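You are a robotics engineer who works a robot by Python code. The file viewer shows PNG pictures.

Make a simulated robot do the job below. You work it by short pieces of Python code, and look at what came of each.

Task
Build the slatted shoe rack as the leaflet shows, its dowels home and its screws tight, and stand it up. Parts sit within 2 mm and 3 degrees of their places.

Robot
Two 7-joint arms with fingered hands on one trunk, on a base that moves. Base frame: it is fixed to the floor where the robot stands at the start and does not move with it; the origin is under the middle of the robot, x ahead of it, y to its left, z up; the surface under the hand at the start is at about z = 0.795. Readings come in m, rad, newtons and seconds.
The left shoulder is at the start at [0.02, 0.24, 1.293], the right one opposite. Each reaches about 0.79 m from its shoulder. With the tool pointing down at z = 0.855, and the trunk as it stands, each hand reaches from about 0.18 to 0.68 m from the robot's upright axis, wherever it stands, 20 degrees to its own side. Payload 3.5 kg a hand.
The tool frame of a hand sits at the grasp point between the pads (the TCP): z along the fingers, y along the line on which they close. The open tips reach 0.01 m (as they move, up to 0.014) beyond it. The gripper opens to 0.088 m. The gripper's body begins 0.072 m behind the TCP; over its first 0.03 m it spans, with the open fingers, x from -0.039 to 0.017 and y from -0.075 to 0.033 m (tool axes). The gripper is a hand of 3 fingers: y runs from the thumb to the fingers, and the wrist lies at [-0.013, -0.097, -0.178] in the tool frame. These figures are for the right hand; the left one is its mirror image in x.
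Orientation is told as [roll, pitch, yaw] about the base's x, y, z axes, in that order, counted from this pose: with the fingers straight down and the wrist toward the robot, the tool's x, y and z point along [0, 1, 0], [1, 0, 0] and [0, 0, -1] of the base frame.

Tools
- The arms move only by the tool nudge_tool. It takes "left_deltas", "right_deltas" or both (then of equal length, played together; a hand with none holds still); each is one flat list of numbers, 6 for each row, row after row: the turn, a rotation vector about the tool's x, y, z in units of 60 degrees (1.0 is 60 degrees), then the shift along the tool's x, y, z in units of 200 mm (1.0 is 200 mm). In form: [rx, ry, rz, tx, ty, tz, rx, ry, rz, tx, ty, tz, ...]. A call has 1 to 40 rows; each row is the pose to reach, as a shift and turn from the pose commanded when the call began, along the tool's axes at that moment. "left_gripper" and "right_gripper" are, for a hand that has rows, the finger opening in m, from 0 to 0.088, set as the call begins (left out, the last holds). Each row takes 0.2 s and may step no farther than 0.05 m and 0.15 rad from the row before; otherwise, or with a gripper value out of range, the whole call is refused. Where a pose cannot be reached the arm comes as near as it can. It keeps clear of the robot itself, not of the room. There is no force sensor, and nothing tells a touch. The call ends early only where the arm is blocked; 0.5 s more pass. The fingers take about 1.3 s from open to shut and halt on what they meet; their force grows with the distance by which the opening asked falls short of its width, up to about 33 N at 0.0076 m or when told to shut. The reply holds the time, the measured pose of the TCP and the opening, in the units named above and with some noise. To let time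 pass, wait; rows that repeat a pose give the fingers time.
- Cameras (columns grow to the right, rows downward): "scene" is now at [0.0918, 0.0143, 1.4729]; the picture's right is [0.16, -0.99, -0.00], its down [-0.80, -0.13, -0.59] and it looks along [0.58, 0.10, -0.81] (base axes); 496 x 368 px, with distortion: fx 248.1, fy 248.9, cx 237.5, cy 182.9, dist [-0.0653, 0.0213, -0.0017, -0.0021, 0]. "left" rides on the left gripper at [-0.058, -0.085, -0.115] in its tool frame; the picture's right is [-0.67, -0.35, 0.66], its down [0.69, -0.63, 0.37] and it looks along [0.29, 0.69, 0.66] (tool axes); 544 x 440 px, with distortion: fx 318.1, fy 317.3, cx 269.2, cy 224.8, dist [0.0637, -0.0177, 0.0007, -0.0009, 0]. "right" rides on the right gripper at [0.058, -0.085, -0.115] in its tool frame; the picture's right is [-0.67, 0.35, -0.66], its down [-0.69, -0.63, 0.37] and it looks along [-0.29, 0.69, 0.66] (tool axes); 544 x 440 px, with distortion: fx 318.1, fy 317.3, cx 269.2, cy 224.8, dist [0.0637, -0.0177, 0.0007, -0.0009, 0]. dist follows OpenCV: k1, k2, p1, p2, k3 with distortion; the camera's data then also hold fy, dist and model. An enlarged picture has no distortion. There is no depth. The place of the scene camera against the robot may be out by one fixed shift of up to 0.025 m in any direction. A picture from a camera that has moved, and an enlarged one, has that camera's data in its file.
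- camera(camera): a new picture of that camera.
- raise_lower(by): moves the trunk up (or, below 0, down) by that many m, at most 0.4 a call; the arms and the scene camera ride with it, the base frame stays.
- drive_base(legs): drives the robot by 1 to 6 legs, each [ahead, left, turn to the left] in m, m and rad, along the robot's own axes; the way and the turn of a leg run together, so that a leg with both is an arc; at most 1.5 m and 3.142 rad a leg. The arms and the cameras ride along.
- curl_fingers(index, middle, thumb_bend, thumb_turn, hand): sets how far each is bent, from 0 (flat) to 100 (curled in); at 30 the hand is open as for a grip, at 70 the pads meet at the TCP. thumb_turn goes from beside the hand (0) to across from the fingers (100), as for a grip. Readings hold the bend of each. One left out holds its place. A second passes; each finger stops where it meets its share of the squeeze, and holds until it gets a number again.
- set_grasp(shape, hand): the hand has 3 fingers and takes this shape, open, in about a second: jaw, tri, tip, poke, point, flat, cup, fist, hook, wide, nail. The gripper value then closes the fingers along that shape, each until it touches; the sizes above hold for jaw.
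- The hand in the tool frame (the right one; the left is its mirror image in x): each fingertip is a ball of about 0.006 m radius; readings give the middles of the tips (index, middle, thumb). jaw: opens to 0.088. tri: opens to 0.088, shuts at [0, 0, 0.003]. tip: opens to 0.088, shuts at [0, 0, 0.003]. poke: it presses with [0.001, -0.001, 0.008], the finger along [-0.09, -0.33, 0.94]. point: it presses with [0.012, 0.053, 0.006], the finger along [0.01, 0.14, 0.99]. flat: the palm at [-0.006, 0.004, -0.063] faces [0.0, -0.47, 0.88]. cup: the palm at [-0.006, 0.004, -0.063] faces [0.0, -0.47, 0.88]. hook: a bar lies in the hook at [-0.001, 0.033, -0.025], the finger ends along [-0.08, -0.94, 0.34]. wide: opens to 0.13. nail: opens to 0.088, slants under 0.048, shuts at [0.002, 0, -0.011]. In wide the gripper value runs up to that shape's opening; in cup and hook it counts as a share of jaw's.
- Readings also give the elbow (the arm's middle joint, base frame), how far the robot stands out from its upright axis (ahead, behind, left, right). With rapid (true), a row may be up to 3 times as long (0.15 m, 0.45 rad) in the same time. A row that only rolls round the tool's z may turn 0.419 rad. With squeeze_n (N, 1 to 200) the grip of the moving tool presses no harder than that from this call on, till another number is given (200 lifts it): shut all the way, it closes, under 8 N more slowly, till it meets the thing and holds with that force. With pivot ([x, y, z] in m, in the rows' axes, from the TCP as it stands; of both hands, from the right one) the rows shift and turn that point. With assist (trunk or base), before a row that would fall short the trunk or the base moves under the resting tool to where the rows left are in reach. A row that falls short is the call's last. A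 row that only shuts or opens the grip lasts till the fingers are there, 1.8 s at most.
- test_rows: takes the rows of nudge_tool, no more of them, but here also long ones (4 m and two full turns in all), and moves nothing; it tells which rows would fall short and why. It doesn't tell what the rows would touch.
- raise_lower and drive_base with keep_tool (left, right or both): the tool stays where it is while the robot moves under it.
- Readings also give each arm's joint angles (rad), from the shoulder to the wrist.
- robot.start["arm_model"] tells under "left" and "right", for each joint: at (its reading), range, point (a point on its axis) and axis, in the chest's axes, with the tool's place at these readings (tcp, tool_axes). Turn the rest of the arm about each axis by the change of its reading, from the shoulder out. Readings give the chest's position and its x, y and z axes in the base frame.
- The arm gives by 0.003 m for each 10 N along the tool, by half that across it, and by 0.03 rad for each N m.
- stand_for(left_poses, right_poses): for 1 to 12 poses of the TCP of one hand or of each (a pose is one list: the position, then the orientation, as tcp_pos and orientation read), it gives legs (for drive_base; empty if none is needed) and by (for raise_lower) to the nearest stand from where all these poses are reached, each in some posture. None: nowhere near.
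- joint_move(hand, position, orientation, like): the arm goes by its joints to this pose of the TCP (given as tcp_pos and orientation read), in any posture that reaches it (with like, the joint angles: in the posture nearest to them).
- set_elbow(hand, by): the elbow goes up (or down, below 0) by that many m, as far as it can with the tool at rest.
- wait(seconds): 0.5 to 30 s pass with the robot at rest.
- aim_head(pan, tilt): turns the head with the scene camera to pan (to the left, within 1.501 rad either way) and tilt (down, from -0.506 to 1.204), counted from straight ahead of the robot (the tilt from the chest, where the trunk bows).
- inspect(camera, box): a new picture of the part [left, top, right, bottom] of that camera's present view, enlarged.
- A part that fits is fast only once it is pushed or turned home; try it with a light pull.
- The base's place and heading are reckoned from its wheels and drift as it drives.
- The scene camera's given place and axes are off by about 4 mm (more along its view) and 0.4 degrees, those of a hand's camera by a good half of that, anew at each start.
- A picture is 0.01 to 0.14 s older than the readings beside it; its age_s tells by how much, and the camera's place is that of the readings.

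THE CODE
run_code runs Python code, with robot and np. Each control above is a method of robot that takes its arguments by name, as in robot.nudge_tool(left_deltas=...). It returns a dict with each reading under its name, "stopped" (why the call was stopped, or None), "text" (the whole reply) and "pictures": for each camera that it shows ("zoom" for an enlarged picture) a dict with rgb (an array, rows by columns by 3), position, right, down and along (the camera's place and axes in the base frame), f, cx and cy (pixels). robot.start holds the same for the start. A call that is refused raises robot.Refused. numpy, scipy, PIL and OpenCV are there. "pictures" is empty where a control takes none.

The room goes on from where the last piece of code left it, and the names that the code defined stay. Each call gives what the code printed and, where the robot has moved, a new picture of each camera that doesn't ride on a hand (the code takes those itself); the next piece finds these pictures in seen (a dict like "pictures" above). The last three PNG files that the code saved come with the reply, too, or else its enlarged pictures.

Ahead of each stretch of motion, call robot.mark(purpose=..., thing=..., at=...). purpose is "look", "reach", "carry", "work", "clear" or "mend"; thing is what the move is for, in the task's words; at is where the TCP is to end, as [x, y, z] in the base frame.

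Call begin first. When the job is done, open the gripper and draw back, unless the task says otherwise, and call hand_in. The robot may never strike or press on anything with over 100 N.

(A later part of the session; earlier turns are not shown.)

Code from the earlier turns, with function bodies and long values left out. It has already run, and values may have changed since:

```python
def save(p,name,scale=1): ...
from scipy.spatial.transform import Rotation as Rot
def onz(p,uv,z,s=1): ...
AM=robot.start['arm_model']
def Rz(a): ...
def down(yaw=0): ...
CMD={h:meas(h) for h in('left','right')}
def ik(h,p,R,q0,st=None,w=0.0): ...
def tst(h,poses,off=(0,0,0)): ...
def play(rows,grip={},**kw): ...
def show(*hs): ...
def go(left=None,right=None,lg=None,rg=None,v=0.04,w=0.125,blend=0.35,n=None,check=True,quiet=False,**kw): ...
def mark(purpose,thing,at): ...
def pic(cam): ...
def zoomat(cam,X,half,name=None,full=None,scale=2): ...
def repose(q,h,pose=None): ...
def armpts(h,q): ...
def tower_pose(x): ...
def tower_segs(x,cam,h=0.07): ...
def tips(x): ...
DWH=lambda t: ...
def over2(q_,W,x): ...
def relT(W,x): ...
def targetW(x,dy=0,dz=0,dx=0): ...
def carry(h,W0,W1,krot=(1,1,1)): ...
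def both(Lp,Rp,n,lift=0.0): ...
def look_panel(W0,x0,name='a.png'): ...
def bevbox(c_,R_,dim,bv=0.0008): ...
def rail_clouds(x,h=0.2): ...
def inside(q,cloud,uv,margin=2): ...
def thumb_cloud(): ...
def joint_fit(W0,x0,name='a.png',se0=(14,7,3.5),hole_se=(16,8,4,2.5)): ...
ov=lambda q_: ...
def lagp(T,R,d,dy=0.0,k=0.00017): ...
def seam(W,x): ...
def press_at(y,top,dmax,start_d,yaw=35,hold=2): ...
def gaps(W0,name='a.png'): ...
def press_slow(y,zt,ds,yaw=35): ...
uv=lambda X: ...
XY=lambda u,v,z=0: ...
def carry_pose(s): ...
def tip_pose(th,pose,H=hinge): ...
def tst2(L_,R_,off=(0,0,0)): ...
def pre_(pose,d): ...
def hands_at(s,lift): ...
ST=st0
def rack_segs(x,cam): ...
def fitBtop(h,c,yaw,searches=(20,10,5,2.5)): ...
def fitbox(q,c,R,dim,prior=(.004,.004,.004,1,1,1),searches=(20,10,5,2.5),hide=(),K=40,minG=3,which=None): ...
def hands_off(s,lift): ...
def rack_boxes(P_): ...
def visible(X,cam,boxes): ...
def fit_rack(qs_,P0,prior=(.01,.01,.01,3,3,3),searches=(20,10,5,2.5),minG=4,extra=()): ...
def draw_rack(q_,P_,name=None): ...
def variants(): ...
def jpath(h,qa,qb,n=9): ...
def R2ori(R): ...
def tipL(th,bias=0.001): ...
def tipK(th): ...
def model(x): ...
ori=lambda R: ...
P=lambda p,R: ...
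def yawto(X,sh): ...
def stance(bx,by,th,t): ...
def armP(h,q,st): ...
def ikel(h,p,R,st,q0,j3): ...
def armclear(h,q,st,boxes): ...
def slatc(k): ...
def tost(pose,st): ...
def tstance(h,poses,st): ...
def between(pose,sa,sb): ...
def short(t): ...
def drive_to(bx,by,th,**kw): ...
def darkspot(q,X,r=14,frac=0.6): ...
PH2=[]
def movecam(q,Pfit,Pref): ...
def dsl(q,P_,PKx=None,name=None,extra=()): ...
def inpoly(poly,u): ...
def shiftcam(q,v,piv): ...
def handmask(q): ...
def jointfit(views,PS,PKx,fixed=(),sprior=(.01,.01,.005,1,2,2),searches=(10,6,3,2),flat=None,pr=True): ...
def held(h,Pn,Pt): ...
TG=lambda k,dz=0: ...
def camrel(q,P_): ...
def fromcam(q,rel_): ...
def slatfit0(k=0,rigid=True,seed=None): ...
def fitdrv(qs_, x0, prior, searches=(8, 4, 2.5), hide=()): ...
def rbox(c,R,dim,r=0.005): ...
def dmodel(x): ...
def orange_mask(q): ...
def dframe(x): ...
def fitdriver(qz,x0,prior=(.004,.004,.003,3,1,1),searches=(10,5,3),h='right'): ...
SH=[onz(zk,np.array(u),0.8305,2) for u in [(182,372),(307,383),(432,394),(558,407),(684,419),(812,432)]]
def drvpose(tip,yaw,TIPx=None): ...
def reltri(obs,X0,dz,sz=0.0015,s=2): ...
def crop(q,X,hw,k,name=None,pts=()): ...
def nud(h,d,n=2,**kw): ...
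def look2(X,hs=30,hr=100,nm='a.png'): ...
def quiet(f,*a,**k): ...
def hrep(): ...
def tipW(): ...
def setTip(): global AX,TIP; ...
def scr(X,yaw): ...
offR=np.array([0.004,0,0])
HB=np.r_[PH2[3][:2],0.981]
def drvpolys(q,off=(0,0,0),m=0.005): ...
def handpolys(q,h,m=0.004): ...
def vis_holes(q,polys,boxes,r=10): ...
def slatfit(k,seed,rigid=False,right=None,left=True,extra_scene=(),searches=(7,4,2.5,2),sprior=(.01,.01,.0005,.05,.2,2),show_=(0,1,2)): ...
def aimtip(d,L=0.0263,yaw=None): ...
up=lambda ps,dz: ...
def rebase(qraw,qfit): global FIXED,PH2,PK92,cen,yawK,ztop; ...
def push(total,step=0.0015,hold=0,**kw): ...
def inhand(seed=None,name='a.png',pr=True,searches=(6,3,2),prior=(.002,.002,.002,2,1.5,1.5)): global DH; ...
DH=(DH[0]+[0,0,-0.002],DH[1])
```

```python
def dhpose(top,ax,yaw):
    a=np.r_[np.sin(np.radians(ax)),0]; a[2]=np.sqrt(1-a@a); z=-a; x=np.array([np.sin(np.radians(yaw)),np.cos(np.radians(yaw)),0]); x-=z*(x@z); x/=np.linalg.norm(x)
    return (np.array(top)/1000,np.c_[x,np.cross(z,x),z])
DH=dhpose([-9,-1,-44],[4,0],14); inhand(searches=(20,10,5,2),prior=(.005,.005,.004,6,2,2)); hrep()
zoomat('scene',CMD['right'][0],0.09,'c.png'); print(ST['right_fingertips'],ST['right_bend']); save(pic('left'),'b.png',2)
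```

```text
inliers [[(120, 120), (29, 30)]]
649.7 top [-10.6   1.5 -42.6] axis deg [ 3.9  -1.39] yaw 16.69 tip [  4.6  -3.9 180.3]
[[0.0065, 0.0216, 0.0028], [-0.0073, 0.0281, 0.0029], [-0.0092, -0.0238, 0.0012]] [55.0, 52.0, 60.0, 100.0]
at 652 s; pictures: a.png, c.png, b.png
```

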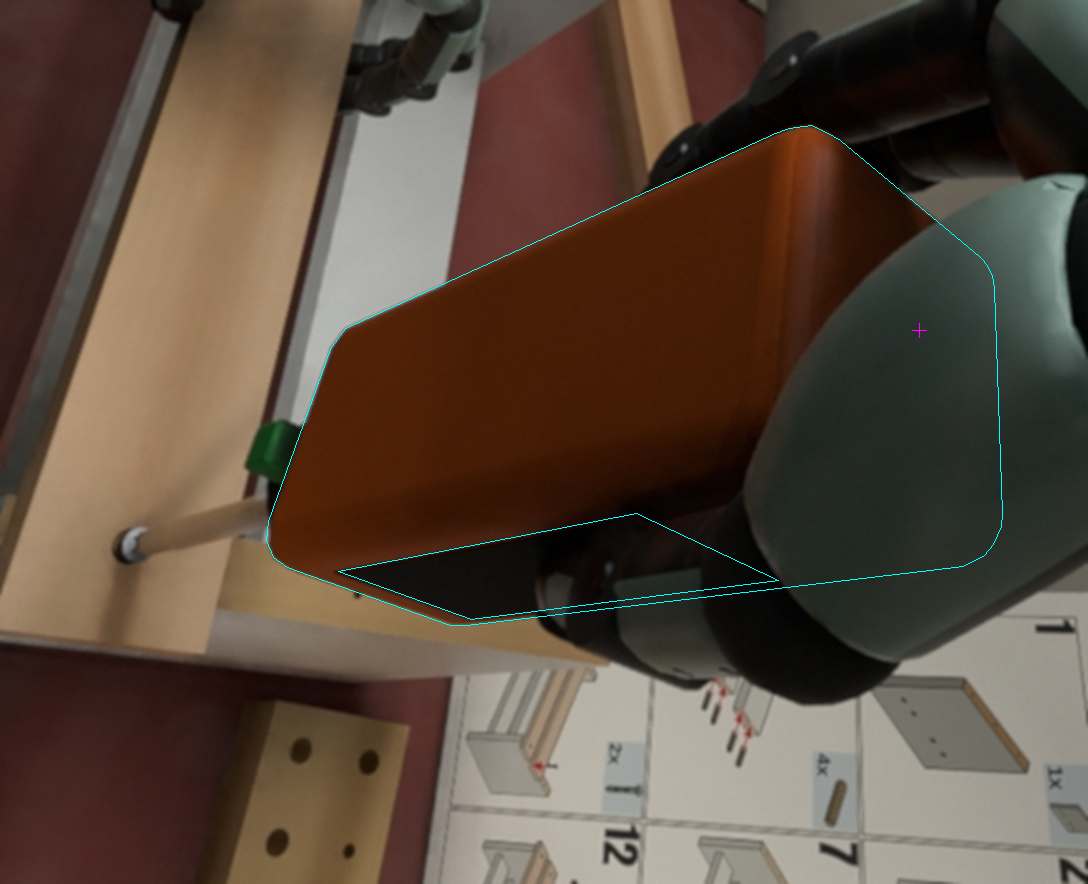

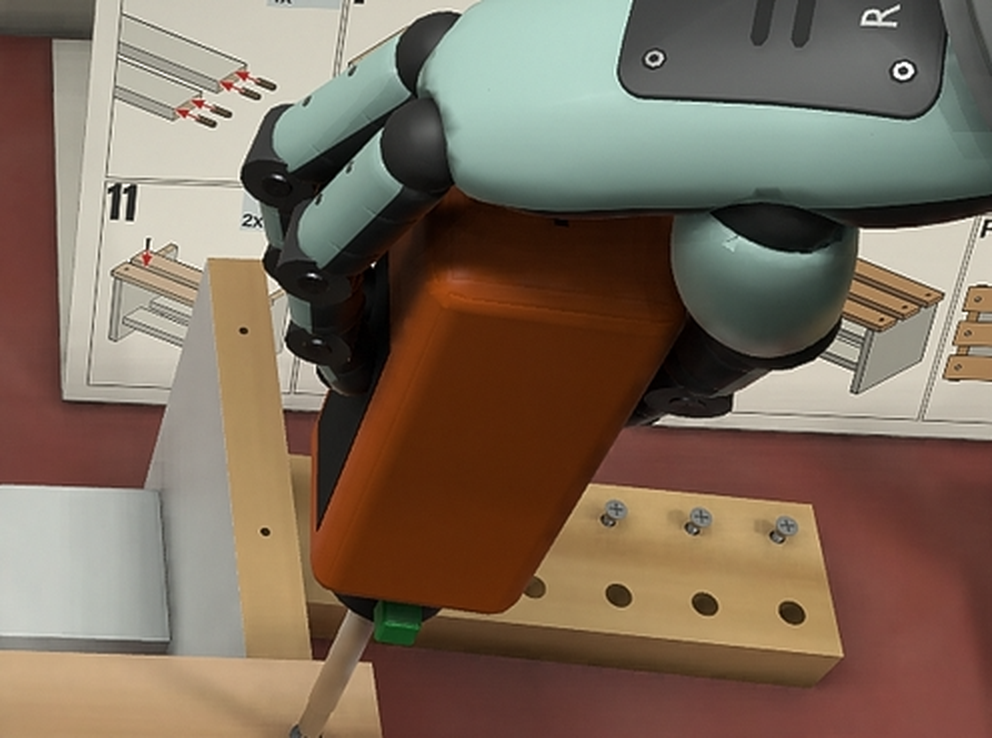

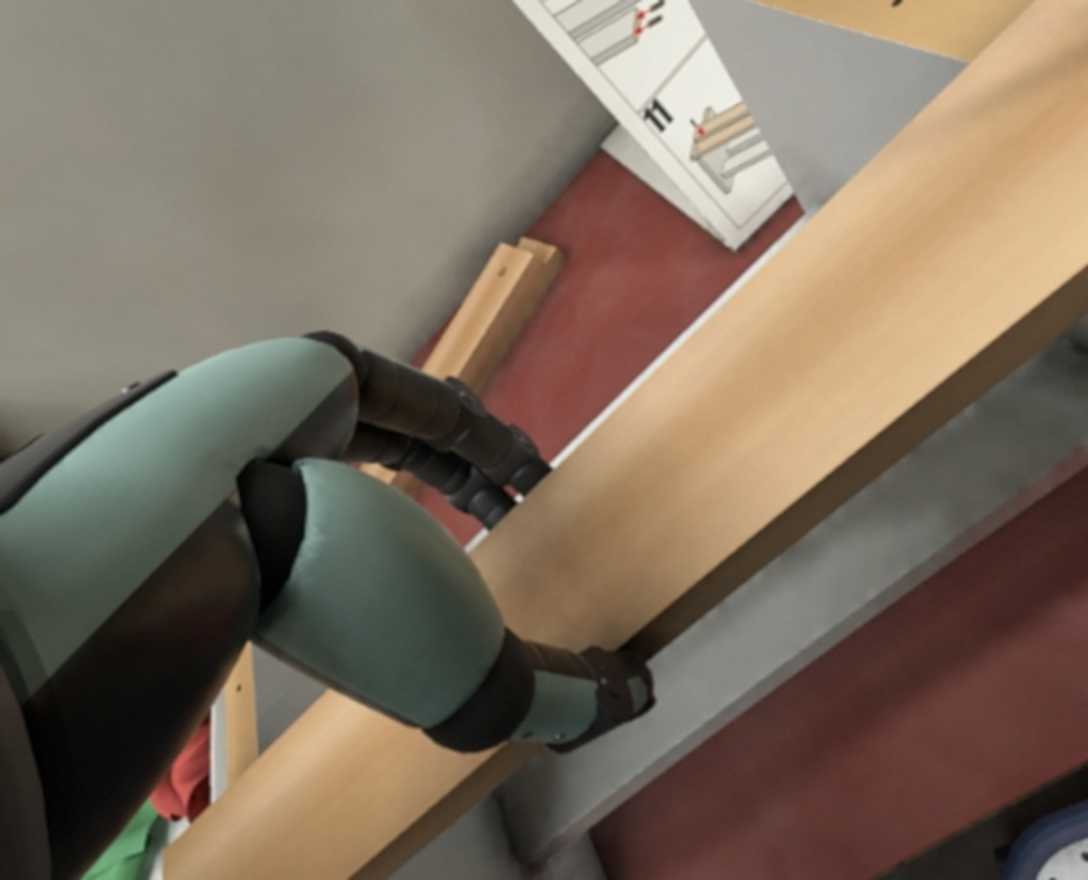

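```python
p,R=CMD['right']; mark('mend','cordless screwdriver',p+[0,0,0.035])
c0=np.r_[HB[:2]+offR[:2],p[2]]
def turned(ps,deg,c0): M=Rz(deg); return (c0+M@(ps[0]-c0),M@ps[1])
rows=[up(turned((p,R),a,p),dz) for a,dz in((3,0.004),(7,0.007),(11,0.008),(13,0.008))]
play({'right':rows}); show('right')
play({'right':[CMD['right']]*2+[up(CMD['right'],z) for z in(0.006,0.016,0.03)]},squeeze_n=15); show('right'); print(ST['right_fingertips'])
DH=dhpose([-6,-1,-42],[2,0],2); inhand(searches=(20,10,5,2),prior=(.005,.005,.004,6,2,2)); hrep()
zk,qt=look2(HB+[0.003,-0.002,0.005],hs=40,nm='c.png')
```

```text
right pos [ 0.4521 -0.0022  1.1617] err mm [-0.8  3.6 -0.4] rot err deg [-0.35  0.03 -0.12] w 0.032 t 653.2
right pos [ 0.451  -0.0043  1.1924] err mm [-1.9  1.5  0.3] rot err deg [-0.31 -0.04 -0.29] w 0.033 t 654.6
[[0.006, 0.0218, 0.0033], [-0.0091, 0.0265, 0.0034], [-0.0087, -0.0242, 0.0022]]
  inliers [[(104, 104), (19, 20)]]
654.6 top [-10.8   1.8 -41.3] axis deg [ 3.69 -2.62] yaw 13.88 tip [  3.6  -8.4 181.5]
split 880
at 655 s; pictures: scene, a.png, c.png
```

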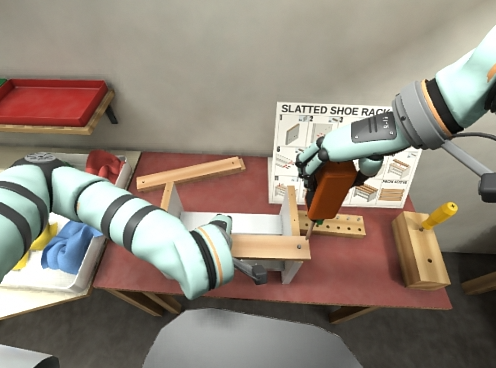

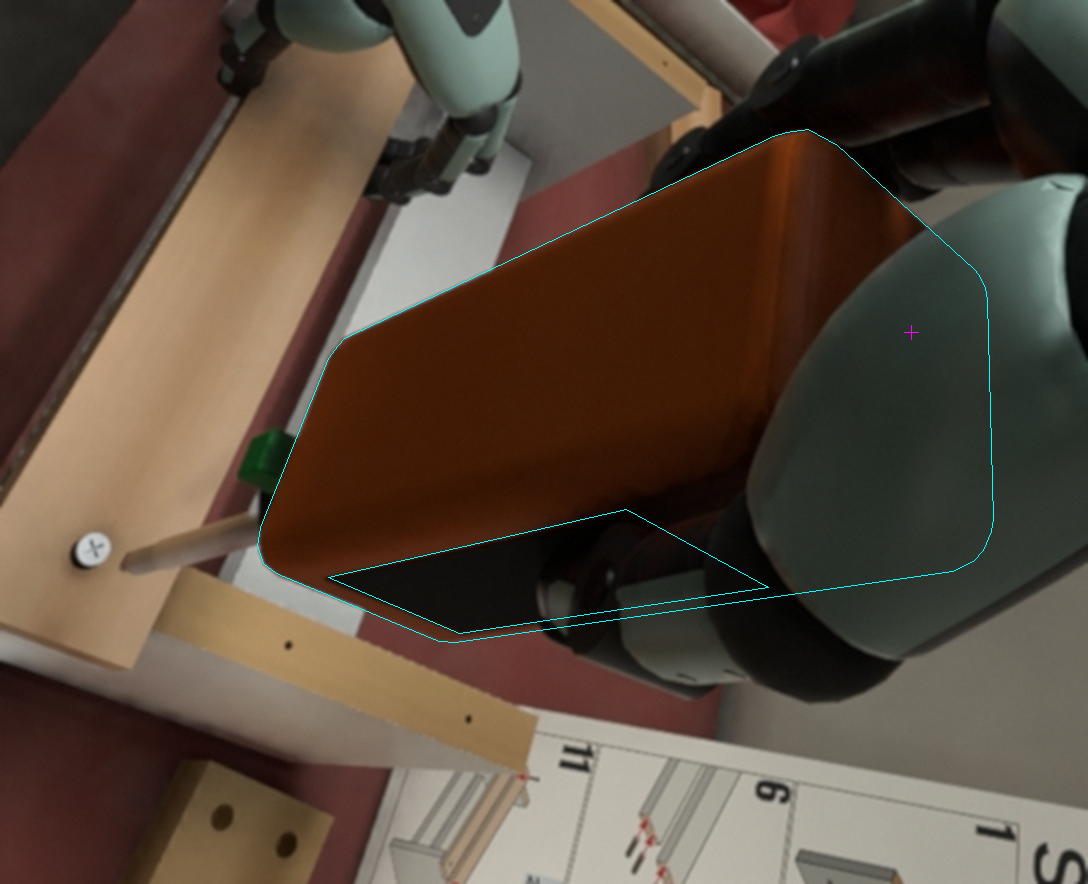

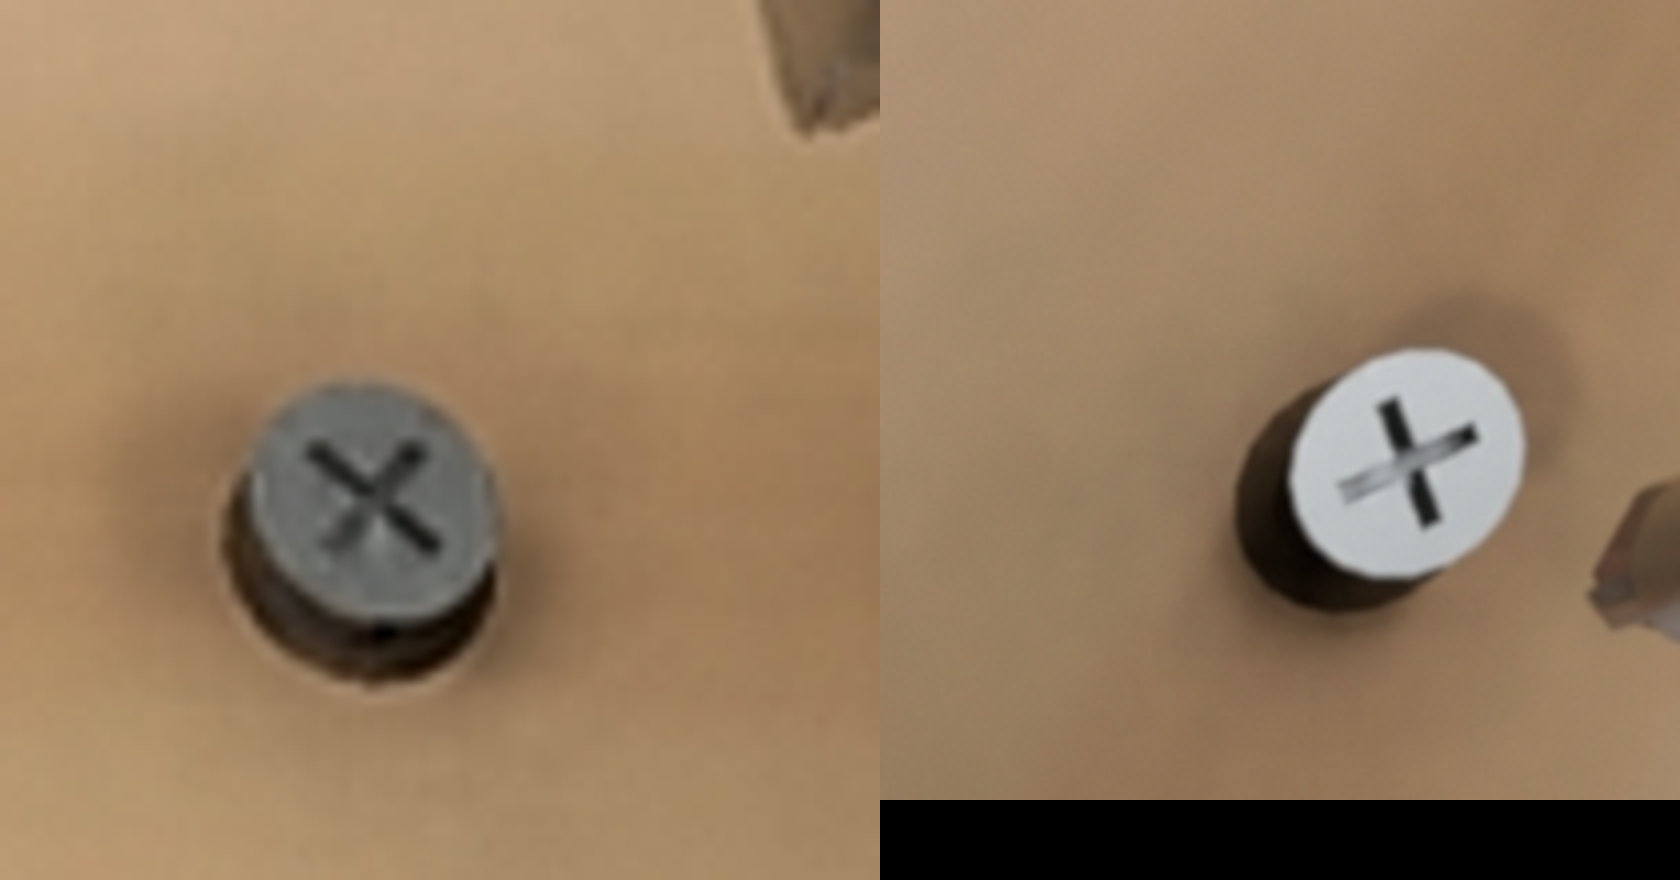

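```python
dl=reltri([(zk,(374,499),(808,135),6),(qt,(528,463),(712,597),6)],HB+[0,0,0.006],0.023,sz=0.003,s=1)
hd=onz(qt,np.array([528,463]),0.9875,1); print('body-fit',np.round((tipW()-hd)*1000,1))
p,R=CMD['right']; a=-DH[1][:,2]; t=DH[0]+a*0.2235; X=p+R@t-dl+[0,0,0.004]
R2=Rz(-13)@R; R2=Rot.from_rotvec(np.cross(R2@a,[0,0,-1.])).as_matrix()@R2; g=(X-R2@t,R2); print(g[0],tst('right',[g,up(g,-0.02)]))
mark('reach','screw',g[0])
go(right=[g],n=4); quiet(inhand); hrep(); zk,qt=look2(HB+[0.003,-0.002,0.008],hs=40,nm='c.png'); print(np.round(ST['right_joint angles'],2))
```

```text
delta mm [-0.14 -7.44 27.74] res [-0.1  0.4  0.4  0.3  1.6]
body-fit [ 1.4 -7.2 23.1]
[ 0.448  -0.0033  1.1685] every row is in reach
right pos [ 0.4469 -0.0002  1.1689] err mm [-1.1  3.1  0.4] rot err deg [-0.33 -0.04  0.18] w 0.034 t 655.8
655.8 top [-11.4   1.7 -41.2] axis deg [ 4.31 -2.44] yaw 12.82 tip [  5.4  -7.8 181.5]
split 880
[ 1.    0.9  -0.65  2.47  1.82 -1.63  0.84]
at 656 s; pictures: scene, a.png, c.png
```

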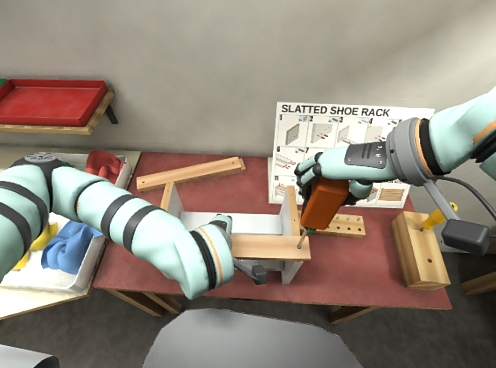

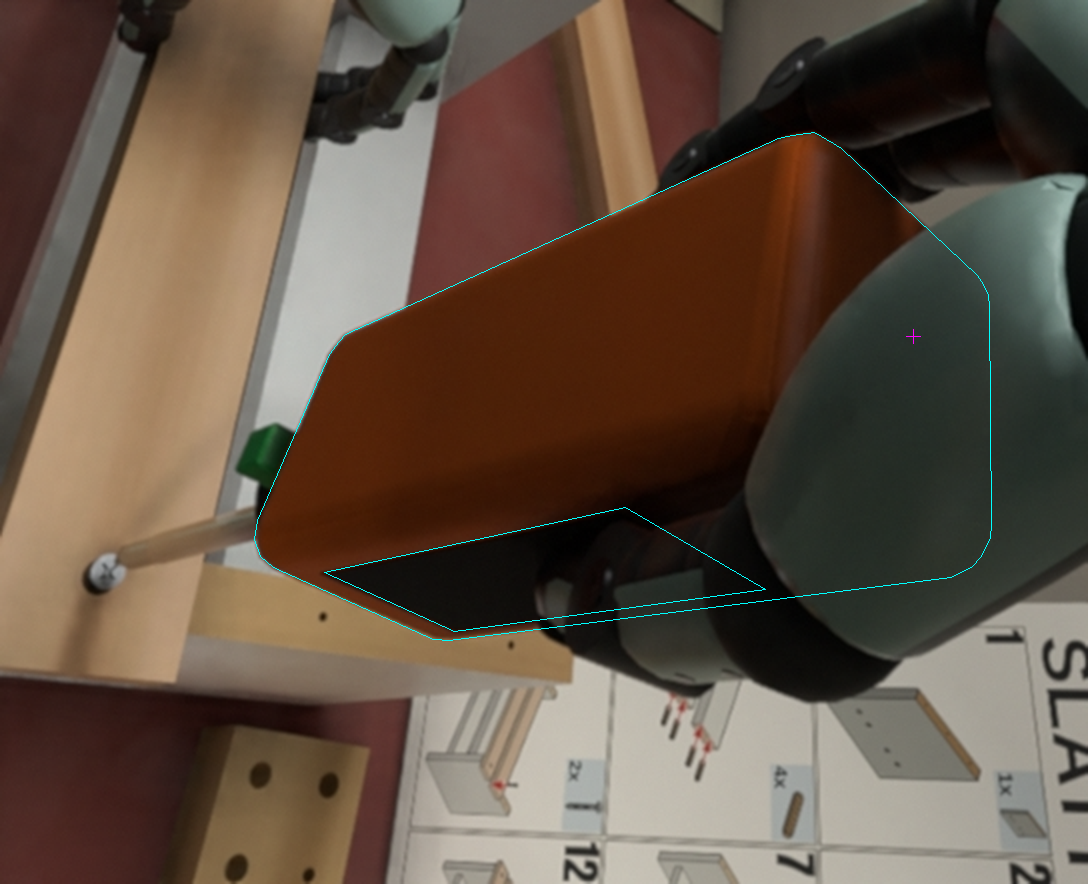

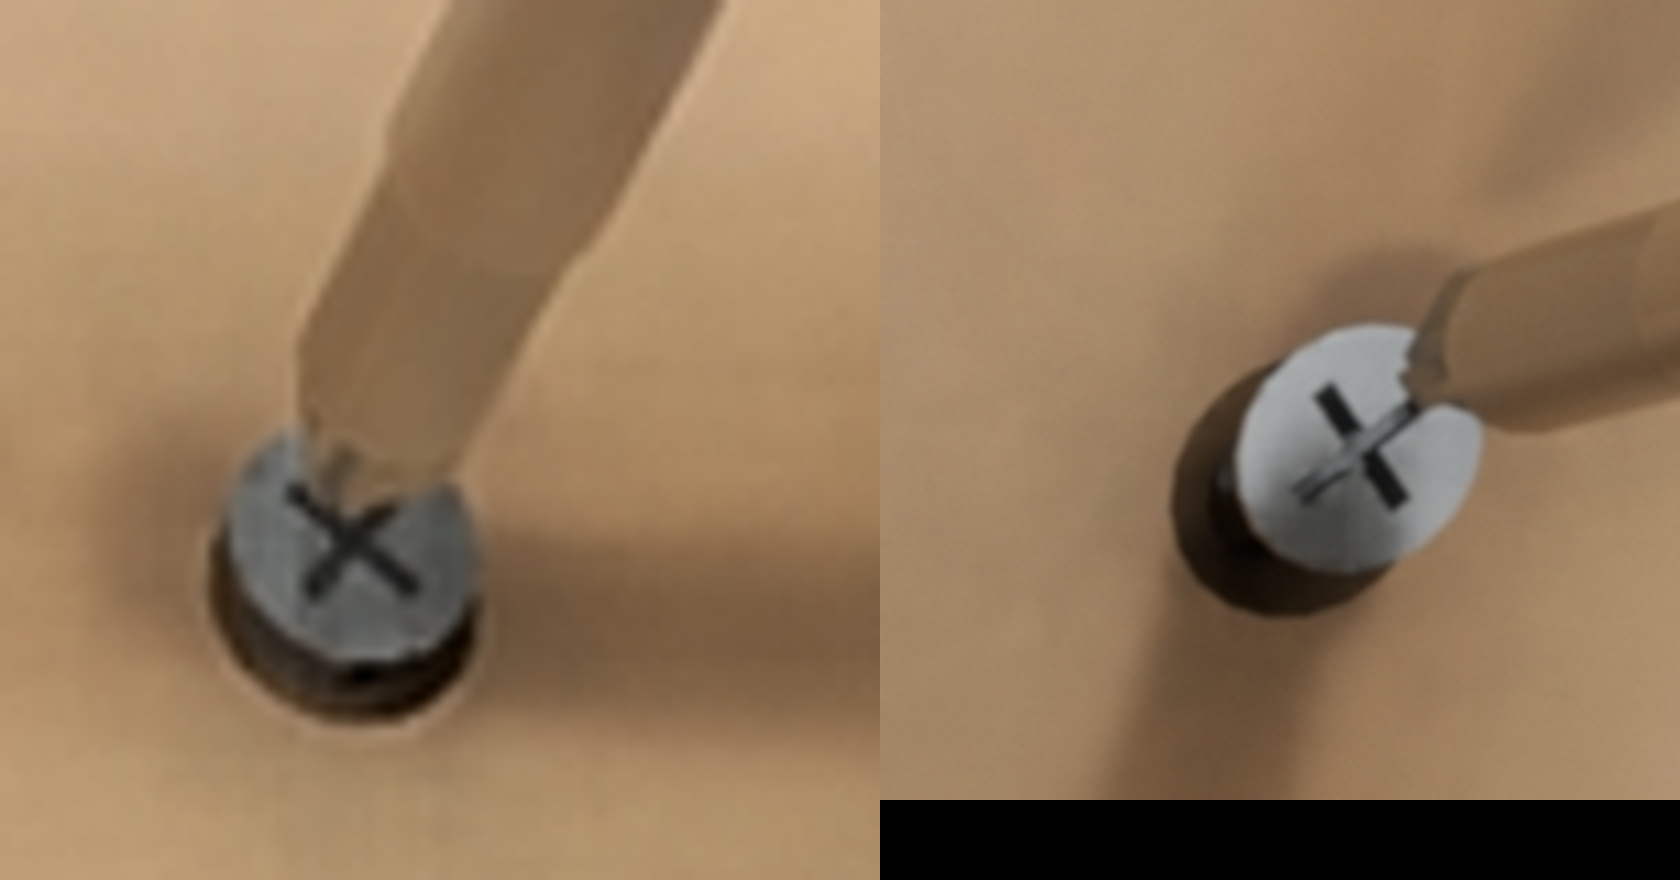

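```python
dl=reltri([(zk,(355,543),(333,498),6),(qt,(481,448),(527,368),6)],HB+[0,0,0.006],0.004,sz=0.002,s=1)
p,R=CMD['right']; d0=-dl*[1,1,0]
play({'right':[(p+d0,R),(p+d0-[0,0,0.002],R),(p+d0-[0,0,dl[2]+0.001],R),(p+d0-[0,0,dl[2]+0.003],R)]}); show('right')
zk,qt=look2(HB+[0.003,-0.002,0.008],hs=40,nm='c.png')
```

```text
delta mm [-0.64  1.82  4.99] res [-0.   1.   1.   0.3  0.5]
right pos [ 0.4479 -0.0029  1.1598] err mm [-0.7  2.3 -0.7] rot err deg [-0.21 -0.05 -0.27] w 0.0341 t 657.1
split 880
at 657 s; pictures: scene, c.png
```

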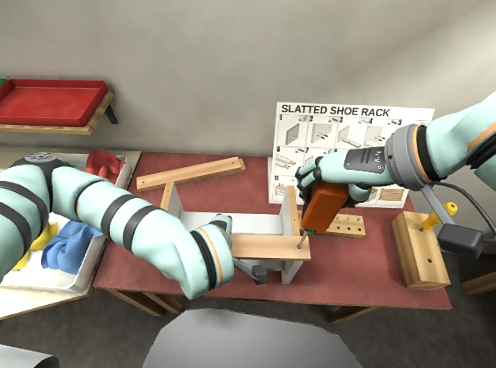

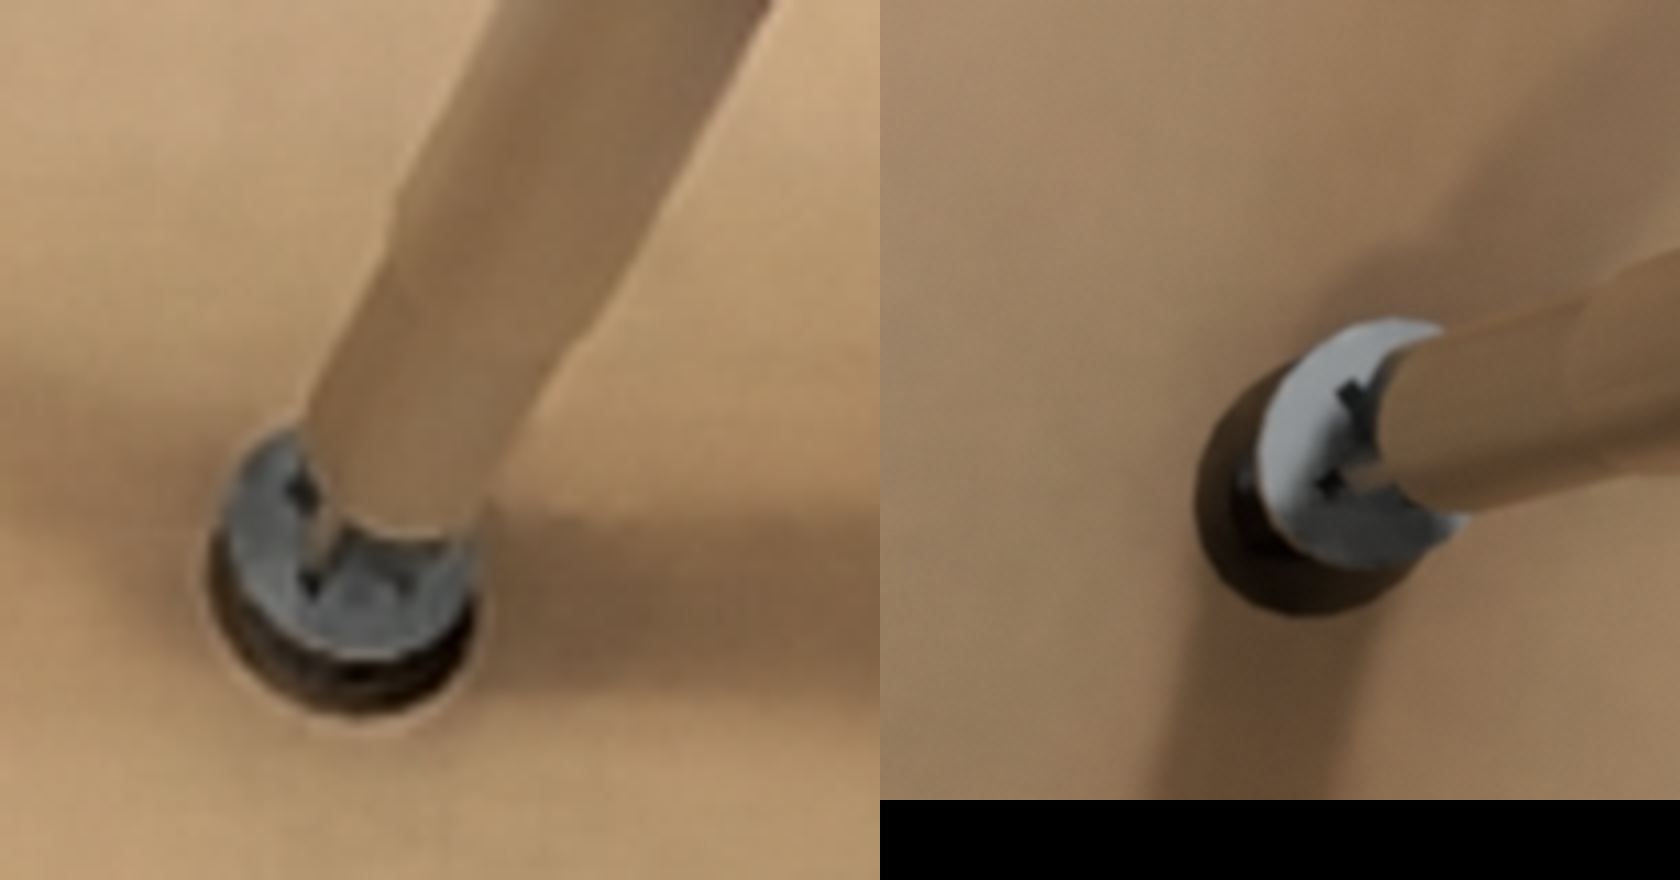

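```python
z_seat=CMD['right'][0][2]; p0,R0s=CMD['right']
def burst(zs,**kw):
    r=play({'right':[(p0-[0,0,z/1000],R0s) for z in zs]},**kw); show('right'); print(ST['right_fingertips'])
mark('work','screw',p0-[0,0,0.007])
burst([3,6,9,10,10.5,11,11.5,12,12.3,12.6],squeeze_n=200)
q_=robot.inspect(camera='right',box=[70,180,390,439])['pictures']['zoom']; save(q_,'b.png',2)
burst([8,5])
quiet(inhand,searches=(14,7,3,2),prior=(.004,.004,.003,5,2,2)); hrep(); zk,qt=look2(HB+[0.003,-0.002,0.008],hs=40,nm='c.png')
```

```text
right pos [ 0.447  -0.0005  1.1556] err mm [-1.6  4.7  7.7] rot err deg [-0.12 -0.36  0.4 ] w 0.0323 t 659.2
[[0.006, 0.0199, 0.0021], [-0.0065, 0.0271, 0.0031], [-0.0166, -0.0231, 0.0001]]
right pos [ 0.4475 -0.0033  1.1559] err mm [-1.1  1.9  0.4] rot err deg [-0.31 -0.12  0.18] w 0.0316 t 660.6
[[0.0042, 0.0209, 0.0034], [-0.0092, 0.0255, 0.004], [-0.0104, -0.0257, 0.0024]]
660.6 top [-12.4   2.2 -42.1] axis deg [ 4.55 -2.91] yaw 17.42 tip [  5.3  -9.1 180.4]
split 880
at 661 s; pictures: scene, b.png, a.png, c.png
```

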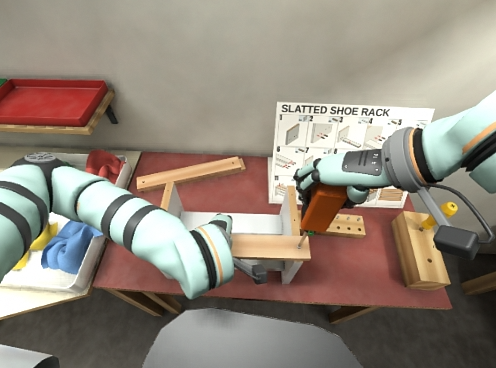

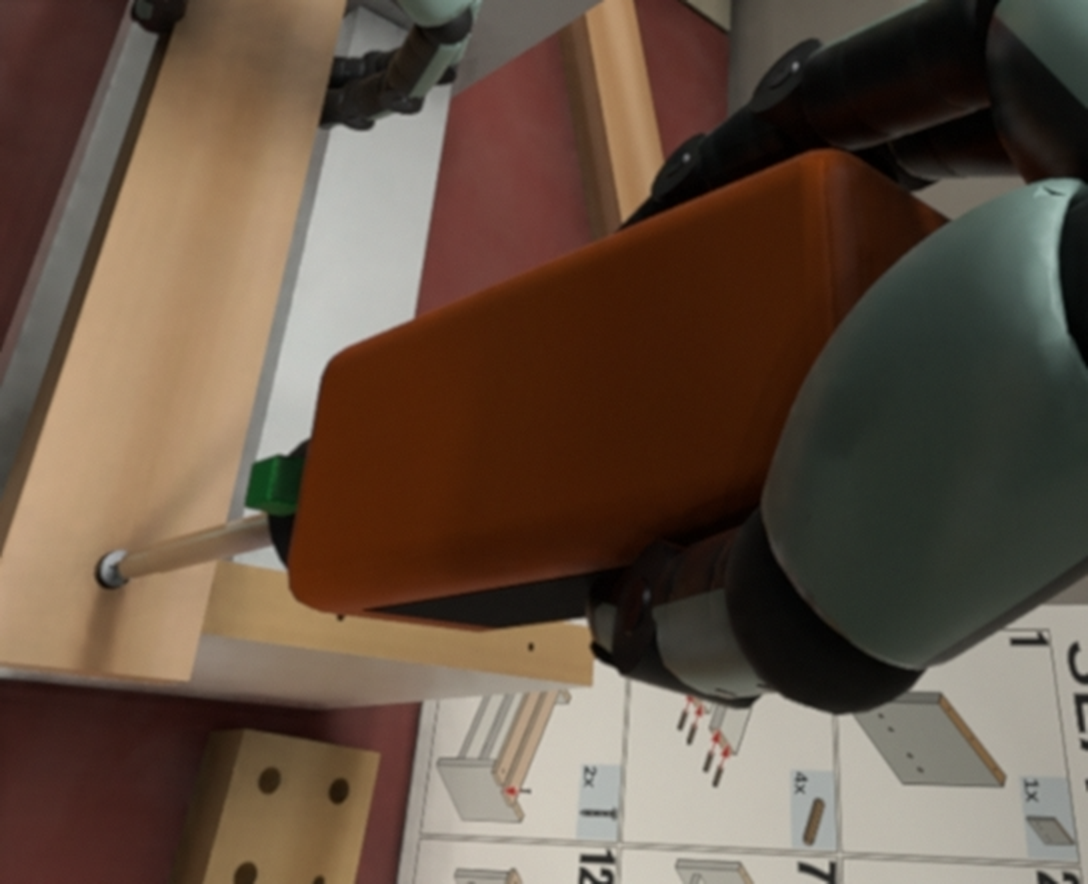

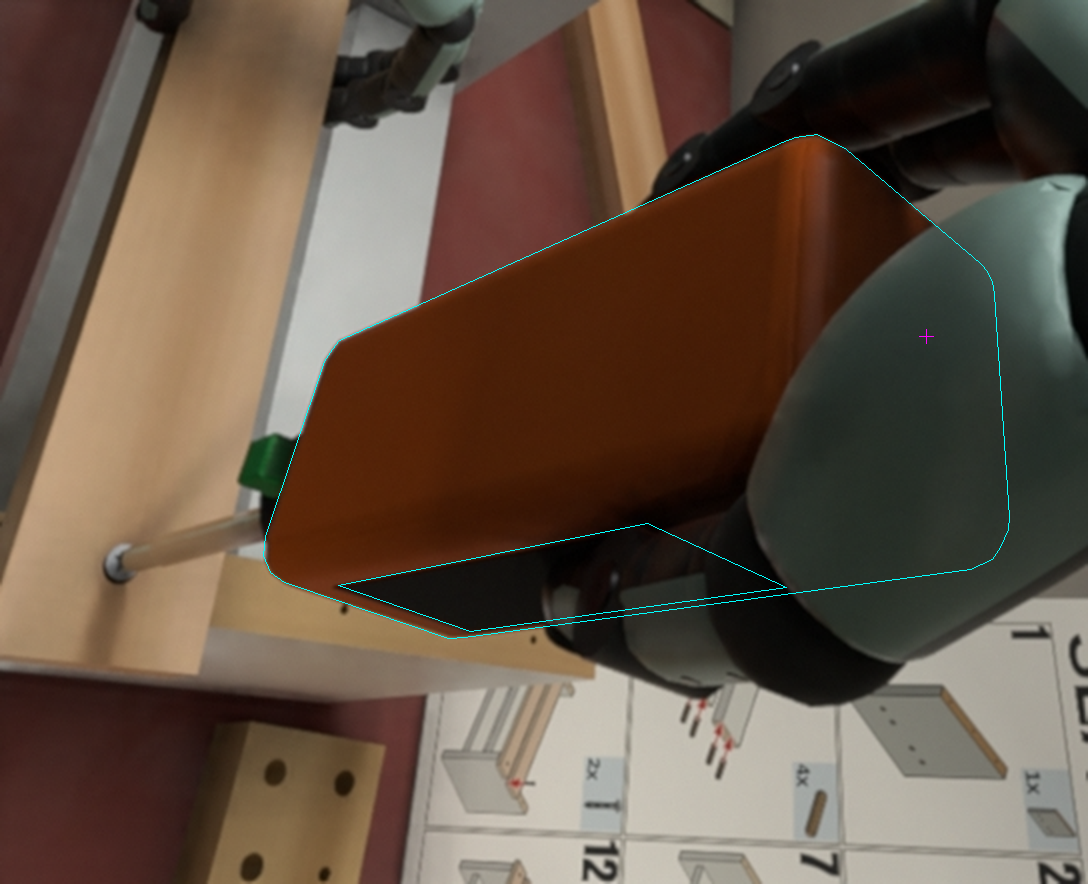

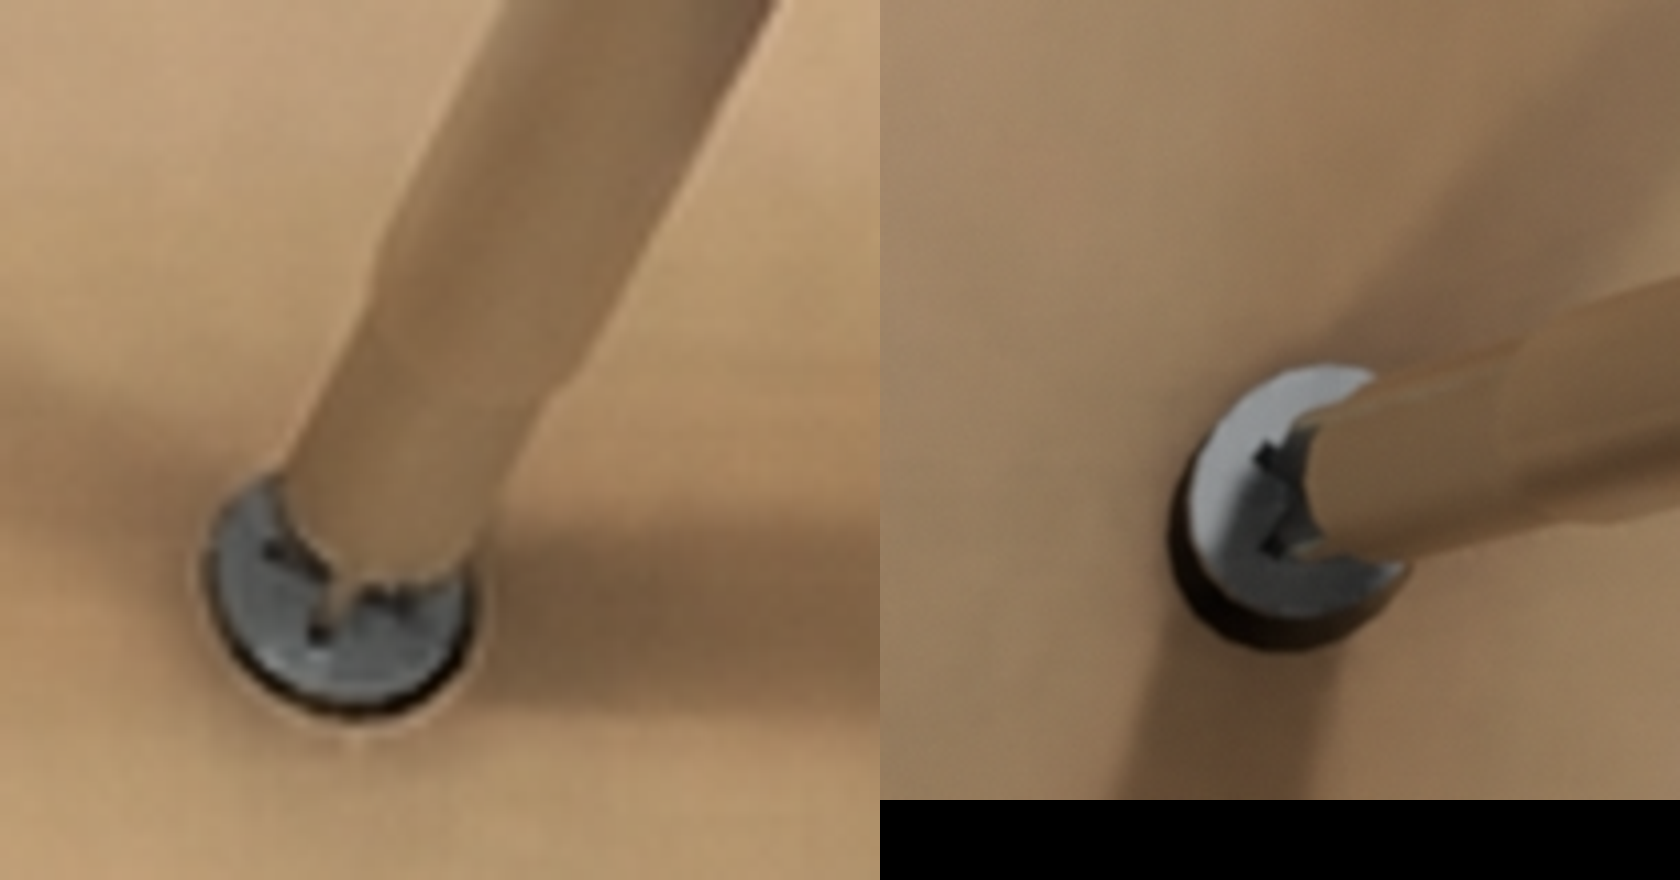

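```python
def RS(psi):
    z=np.array([np.cos(np.radians(psi)),np.sin(np.radians(psi)),0]); x=np.array([0,0,1.]); return np.c_[x,np.cross(z,x),z]
def Spose(tip,psi,L=0.168,dz=-0.03): R=RS(psi); return (np.array(tip)+[0,0,L]-R[:,2]*dz,R)
q0=np.array(ST['right_joint angles'])
def bestq(h,ps,seeds):
    out=[]
    for s in seeds:
        q,e=ik(h,*ps,s)
        if e<1e-3: out.append(q)
    return out
tipStand=np.array([0.437,-0.361,0.7995])
seq=[('hover',Spose(tipStand+[-0.09,0.02,0.0],-11.7)),('stand',Spose(tipStand,-11.7)),('lift',Spose(tipStand+[0,0,0.09],-11.7)),('s6',Spose(SH[5],35)),('s2',Spose(SH[1],45)),
     ('Bf',Spose(np.r_[PH2[3][:2],0.98],90)),('Bf+',Spose(np.r_[PH2[3][:2],1.03],90)),('Br',Spose(np.r_[PH2[5][:2],0.98],80)),('Af',Spose(np.r_[PH2[0][:2],0.98],115)),('Ar',Spose(np.r_[PH2[2][:2],0.98],100))]
for j3 in (-0.4,0.0,0.4):
    print('j3',j3); q=np.array([-0.3,0.6,j3,1.9,-0.3,-0.6,0.3])
    for nm,ps in seq:
        best=None
        for s in (q,[0.5,0.7,j3,2,1.0,-1.0,-0.5],[0.3,0.7,j3,2,2.0,-1.0,-1.5],[0,0.7,j3,2,-1.0,-1.0,1.5]):
            q2,e=ikel('right',*ps,ST,s,j3)
            if e<1e-3: best=q2; break
        if best is None: print(nm,'x'); continue
        q=best; print(nm,np.round(q,2),'elbow',np.round(armpts('right',q)[3],2),'wrist',np.round(armpts('right',q)[5],2))
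print(AM['right']['range'])
```

```text
j3 -0.4
hover [-0.51  0.7  -0.4   1.99  1.4   1.32  0.04] elbow [-0.03 -0.27  1.08] wrist [ 0.22 -0.22  0.95]
stand [-0.24  0.66 -0.4   1.84  1.57  1.26 -0.06] elbow [ 0.04 -0.28  1.05] wrist [ 0.31 -0.24  0.95]
lift [-0.23  0.89 -0.4   2.15  1.76  1.49 -0.33] elbow [ 0.05 -0.33  1.1 ] wrist [ 0.31 -0.24  1.04]
s6 [ 0.01  0.62 -0.4   1.73  1.65  0.31  0.34] elbow [ 0.12 -0.29  1.04] wrist [ 0.4  -0.24  0.99]
s2 [ 0.03  0.33 -0.4   1.74  2.21  0.11 -0.39] elbow [ 0.14 -0.21  1.  ] wrist [ 0.42 -0.15  0.99]
Bf [-0.02  0.6  -0.4   2.39  1.51 -0.65  1.07] elbow [ 0.11 -0.28  1.04] wrist [ 0.35 -0.15  1.14]
Bf+ [ 0.12  0.72 -0.4   2.49  1.31 -0.62  1.45] elbow [ 0.15 -0.31  1.06] wrist [ 0.35 -0.15  1.19]
Br [ 0.29  0.44 -0.4   2.02  1.31 -0.61  1.21] elbow [ 0.22 -0.25  1.03] wrist [ 0.46 -0.14  1.14]
Af x
Ar x
j3 0.0
hover x
stand x
lift x
s6 [-0.07  0.21  0.    1.72  1.47 -0.2   0.41] elbow [ 0.12 -0.18  1.  ] wrist [ 0.4  -0.24  0.99]
s2 [-0.06 -0.11  0.    1.73  1.38 -0.46  0.32] elbow [ 0.15 -0.09  0.99] wrist [ 0.42 -0.15  0.99]
Bf [-0.18 -0.23  0.    2.38  1.72 -1.7   1.12] elbow [ 0.12 -0.05  1.  ] wrist [ 0.35 -0.15  1.14]
Bf+ [-0.05 -0.18  0.    2.48  1.68 -1.72  1.36] elbow [ 0.15 -0.07  0.99] wrist [ 0.35 -0.15  1.19]
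Br [ 0.18 -0.14  0.    2.01  1.41 -1.28  1.03] elbow [ 0.21 -0.09  1.  ] wrist [ 0.46 -0.14  1.14]
Af x
Ar x
j3 0.4
hover [-0.51 -0.32  0.4   1.99 -0.09  0.17  1.55] elbow [ 0.04 -0.01  1.03] wrist [ 0.22 -0.22  0.95]
stand [-0.24 -0.23  0.4   1.84  1.    0.16  0.4 ] elbow [ 0.1  -0.05  1.  ] wrist [ 0.31 -0.24  0.95]
lift [-0.23 -0.27  0.4   2.15  2.62  0.3  -1.35] elbow [ 0.11 -0.04  1.  ] wrist [ 0.31 -0.24  1.04]
s6 [ 0.01 -0.19  0.4   1.73  1.47 -0.69  0.3 ] elbow [ 0.17 -0.08  0.99] wrist [ 0.4  -0.24  0.99]
s2 x
Bf x
Bf+ x
Br x
Af x
Ar x
[[-1.15192, 2.96706], [-0.40143, 2.56563], [-2.56563, 2.56563], [0.03491, 2.51327], [-2.86234, 2.86234], [-2.86234, 2.86234], [-3.00197, 3.00197]]
at 661 s; pictures: none, as the robot has not moved
```

```python
AL=44
def RDg(yaw,al=None):
    al=np.radians(AL if al is None else al); R=down(yaw); x=R[:,0]*np.cos(al)-R[:,2]*np.sin(al); z=R[:,2]*np.cos(al)+R[:,0]*np.sin(al); return np.c_[x,R[:,1],z]
def Dpose(tip,yaw,L=0.172): return (np.array(tip)+[0,0,L],RDg(yaw))
print(np.round(RDg(0),2))
for ya in (-10,10,30,50):
    print('yaw',ya)
    seq=[('stand',tipStand),('lift',tipStand+[0,0,0.09]),('s6',SH[5]),('s2',SH[1]),('Bf',np.r_[PH2[3][:2],0.97]),('Bf+',np.r_[PH2[3][:2],1.03]),('Br',np.r_[PH2[5][:2],0.97]),('Af',np.r_[PH2[0][:2],0.97]),('Af+',np.r_[PH2[0][:2],1.03]),('Ar',np.r_[PH2[2][:2],0.97]),('Ar+',np.r_[PH2[2][:2],1.03])]
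    o=[]
    for nm,X in seq:
        ps=Dpose(X,ya); s_=''
        for j3 in (-0.4,-0.8):
            q,e=ikel('right',*ps,ST,[0.6,0.8,j3,2.0,1.3,-1.2,0.6],j3); s_+=(' j2 %.1f j4 %.2f j5 %.1f j6 %.2f j7 %.1f |'%(q[1],q[3],q[4],q[5],q[6]) if e<1e-3 else ' x |')
        print('  ',nm,s_)
```

```text
[[ 0.    1.    0.  ]
 [ 0.72  0.    0.69]
 [ 0.69  0.   -0.72]]
yaw -10
   stand  j2 1.4 j4 1.60 j5 2.8 j6 -0.71 j7 -0.4 | x |
   lift  x | x |
   s6  j2 1.0 j4 1.70 j5 1.8 j6 -0.80 j7 0.6 | j2 1.3 j4 1.71 j5 2.0 j6 -0.47 j7 0.4 |
   s2  j2 0.7 j4 1.87 j5 1.3 j6 -1.00 j7 1.0 | j2 1.0 j4 1.88 j5 1.2 j6 -0.63 j7 1.3 |
   Bf  x | x |
   Bf+  x | x |
   Br  j2 0.6 j4 2.18 j5 1.2 j6 -1.58 j7 1.7 | j2 0.9 j4 2.20 j5 1.1 j6 -1.13 j7 1.9 |
   Af  x | x |
   Af+  x | x |
   Ar  x | j2 -0.2 j4 1.61 j5 0.7 j6 -1.61 j7 2.0 |
   Ar+  x | j2 -0.1 j4 1.63 j5 0.9 j6 -1.70 j7 2.2 |
yaw 10
   stand  j2 1.3 j4 1.35 j5 2.7 j6 -1.27 j7 -0.3 | x |
   lift  x | x |
   s6  j2 0.9 j4 1.43 j5 2.2 j6 -1.20 j7 0.2 | j2 1.1 j4 1.44 j5 2.5 j6 -0.94 j7 -0.0 |
   s2  j2 0.7 j4 1.63 j5 1.8 j6 -1.17 j7 0.5 | j2 1.0 j4 1.64 j5 1.9 j6 -0.78 j7 0.4 |
   Bf  j2 0.9 j4 2.51 j5 1.5 j6 -1.37 j7 1.5 | x |
   Bf+  x | x |
   Br  j2 0.6 j4 1.98 j5 1.6 j6 -1.43 j7 1.2 | j2 1.0 j4 2.00 j5 1.6 j6 -0.94 j7 1.2 |
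   Af  x | x |
   Af+  x | j2 -0.2 j4 2.00 j5 1.0 j6 -1.96 j7 2.0 |
   Ar  x | j2 -0.0 j4 1.53 j5 1.0 j6 -1.31 j7 1.6 |
   Ar+  j2 -0.4 j4 1.53 j5 0.9 j6 -1.72 j7 1.4 | j2 0.0 j4 1.55 j5 1.2 j6 -1.36 j7 1.7 |
yaw 30
   stand  j2 1.1 j4 1.09 j5 2.8 j6 -1.82 j7 -0.2 | x |
   lift  x | x |
   s6  j2 0.8 j4 1.10 j5 2.4 j6 -1.70 j7 0.1 | j2 1.0 j4 1.11 j5 2.7 j6 -1.46 j7 -0.1 |
   s2  j2 0.6 j4 1.35 j5 2.1 j6 -1.53 j7 0.3 | j2 0.8 j4 1.35 j5 2.3 j6 -1.21 j7 0.1 |
   Bf  j2 0.8 j4 2.30 j5 1.9 j6 -1.41 j7 1.1 | j2 1.2 j4 2.32 j5 1.9 j6 -0.89 j7 0.9 |
   Bf+  j2 0.9 j4 2.32 j5 2.1 j6 -1.36 j7 1.2 | j2 1.3 j4 2.34 j5 2.1 j6 -0.89 j7 0.9 |
   Br  j2 0.6 j4 1.73 j5 2.0 j6 -1.58 j7 0.8 | j2 0.9 j4 1.74 j5 2.1 j6 -1.13 j7 0.6 |
   Af  x | j2 -0.1 j4 1.85 j5 1.2 j6 -1.59 j7 1.5 |
   Af+  x | j2 -0.0 j4 1.87 j5 1.3 j6 -1.55 j7 1.7 |
   Ar  j2 -0.3 j4 1.29 j5 1.2 j6 -1.55 j7 1.0 | j2 0.0 j4 1.31 j5 1.5 j6 -1.17 j7 1.0 |
   Ar+  j2 -0.2 j4 1.31 j5 1.4 j6 -1.60 j7 1.1 | j2 0.1 j4 1.32 j5 1.6 j6 -1.20 j7 1.1 |
yaw 50
   stand  j2 1.0 j4 0.85 j5 2.8 j6 -2.36 j7 -0.1 | x |
   lift  x | x |
   s6  j2 0.6 j4 0.69 j5 2.5 j6 -2.22 j7 -0.0 | j2 0.8 j4 0.69 j5 2.8 j6 -2.02 j7 -0.2 |
   s2  j2 0.5 j4 1.00 j5 2.3 j6 -1.97 j7 0.1 | j2 0.7 j4 1.01 j5 2.6 j6 -1.69 j7 -0.1 |
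   Bf  j2 0.7 j4 2.09 j5 2.3 j6 -1.72 j7 0.9 | j2 1.0 j4 2.10 j5 2.3 j6 -1.20 j7 0.5 |
   Bf+  j2 0.8 j4 2.10 j5 2.4 j6 -1.67 j7 0.9 | j2 1.1 j4 2.12 j5 2.5 j6 -1.21 j7 0.6 |
   Br  j2 0.5 j4 1.45 j5 2.3 j6 -1.91 j7 0.6 | j2 0.7 j4 1.46 j5 2.5 j6 -1.52 j7 0.4 |
   Af  x | j2 -0.1 j4 1.63 j5 1.6 j6 -1.45 j7 1.0 |
   Af+  x | j2 0.0 j4 1.65 j5 1.7 j6 -1.40 j7 1.2 |
   Ar  j2 -0.2 j4 0.90 j5 1.7 j6 -1.58 j7 0.6 | j2 -0.1 j4 0.91 j5 2.0 j6 -1.30 j7 0.5 |
   Ar+  j2 -0.2 j4 0.93 j5 1.8 j6 -1.62 j7 0.7 | j2 -0.0 j4 0.94 j5 2.1 j6 -1.33 j7 0.6 |
at 661 s; pictures: none, as the robot has not moved
```

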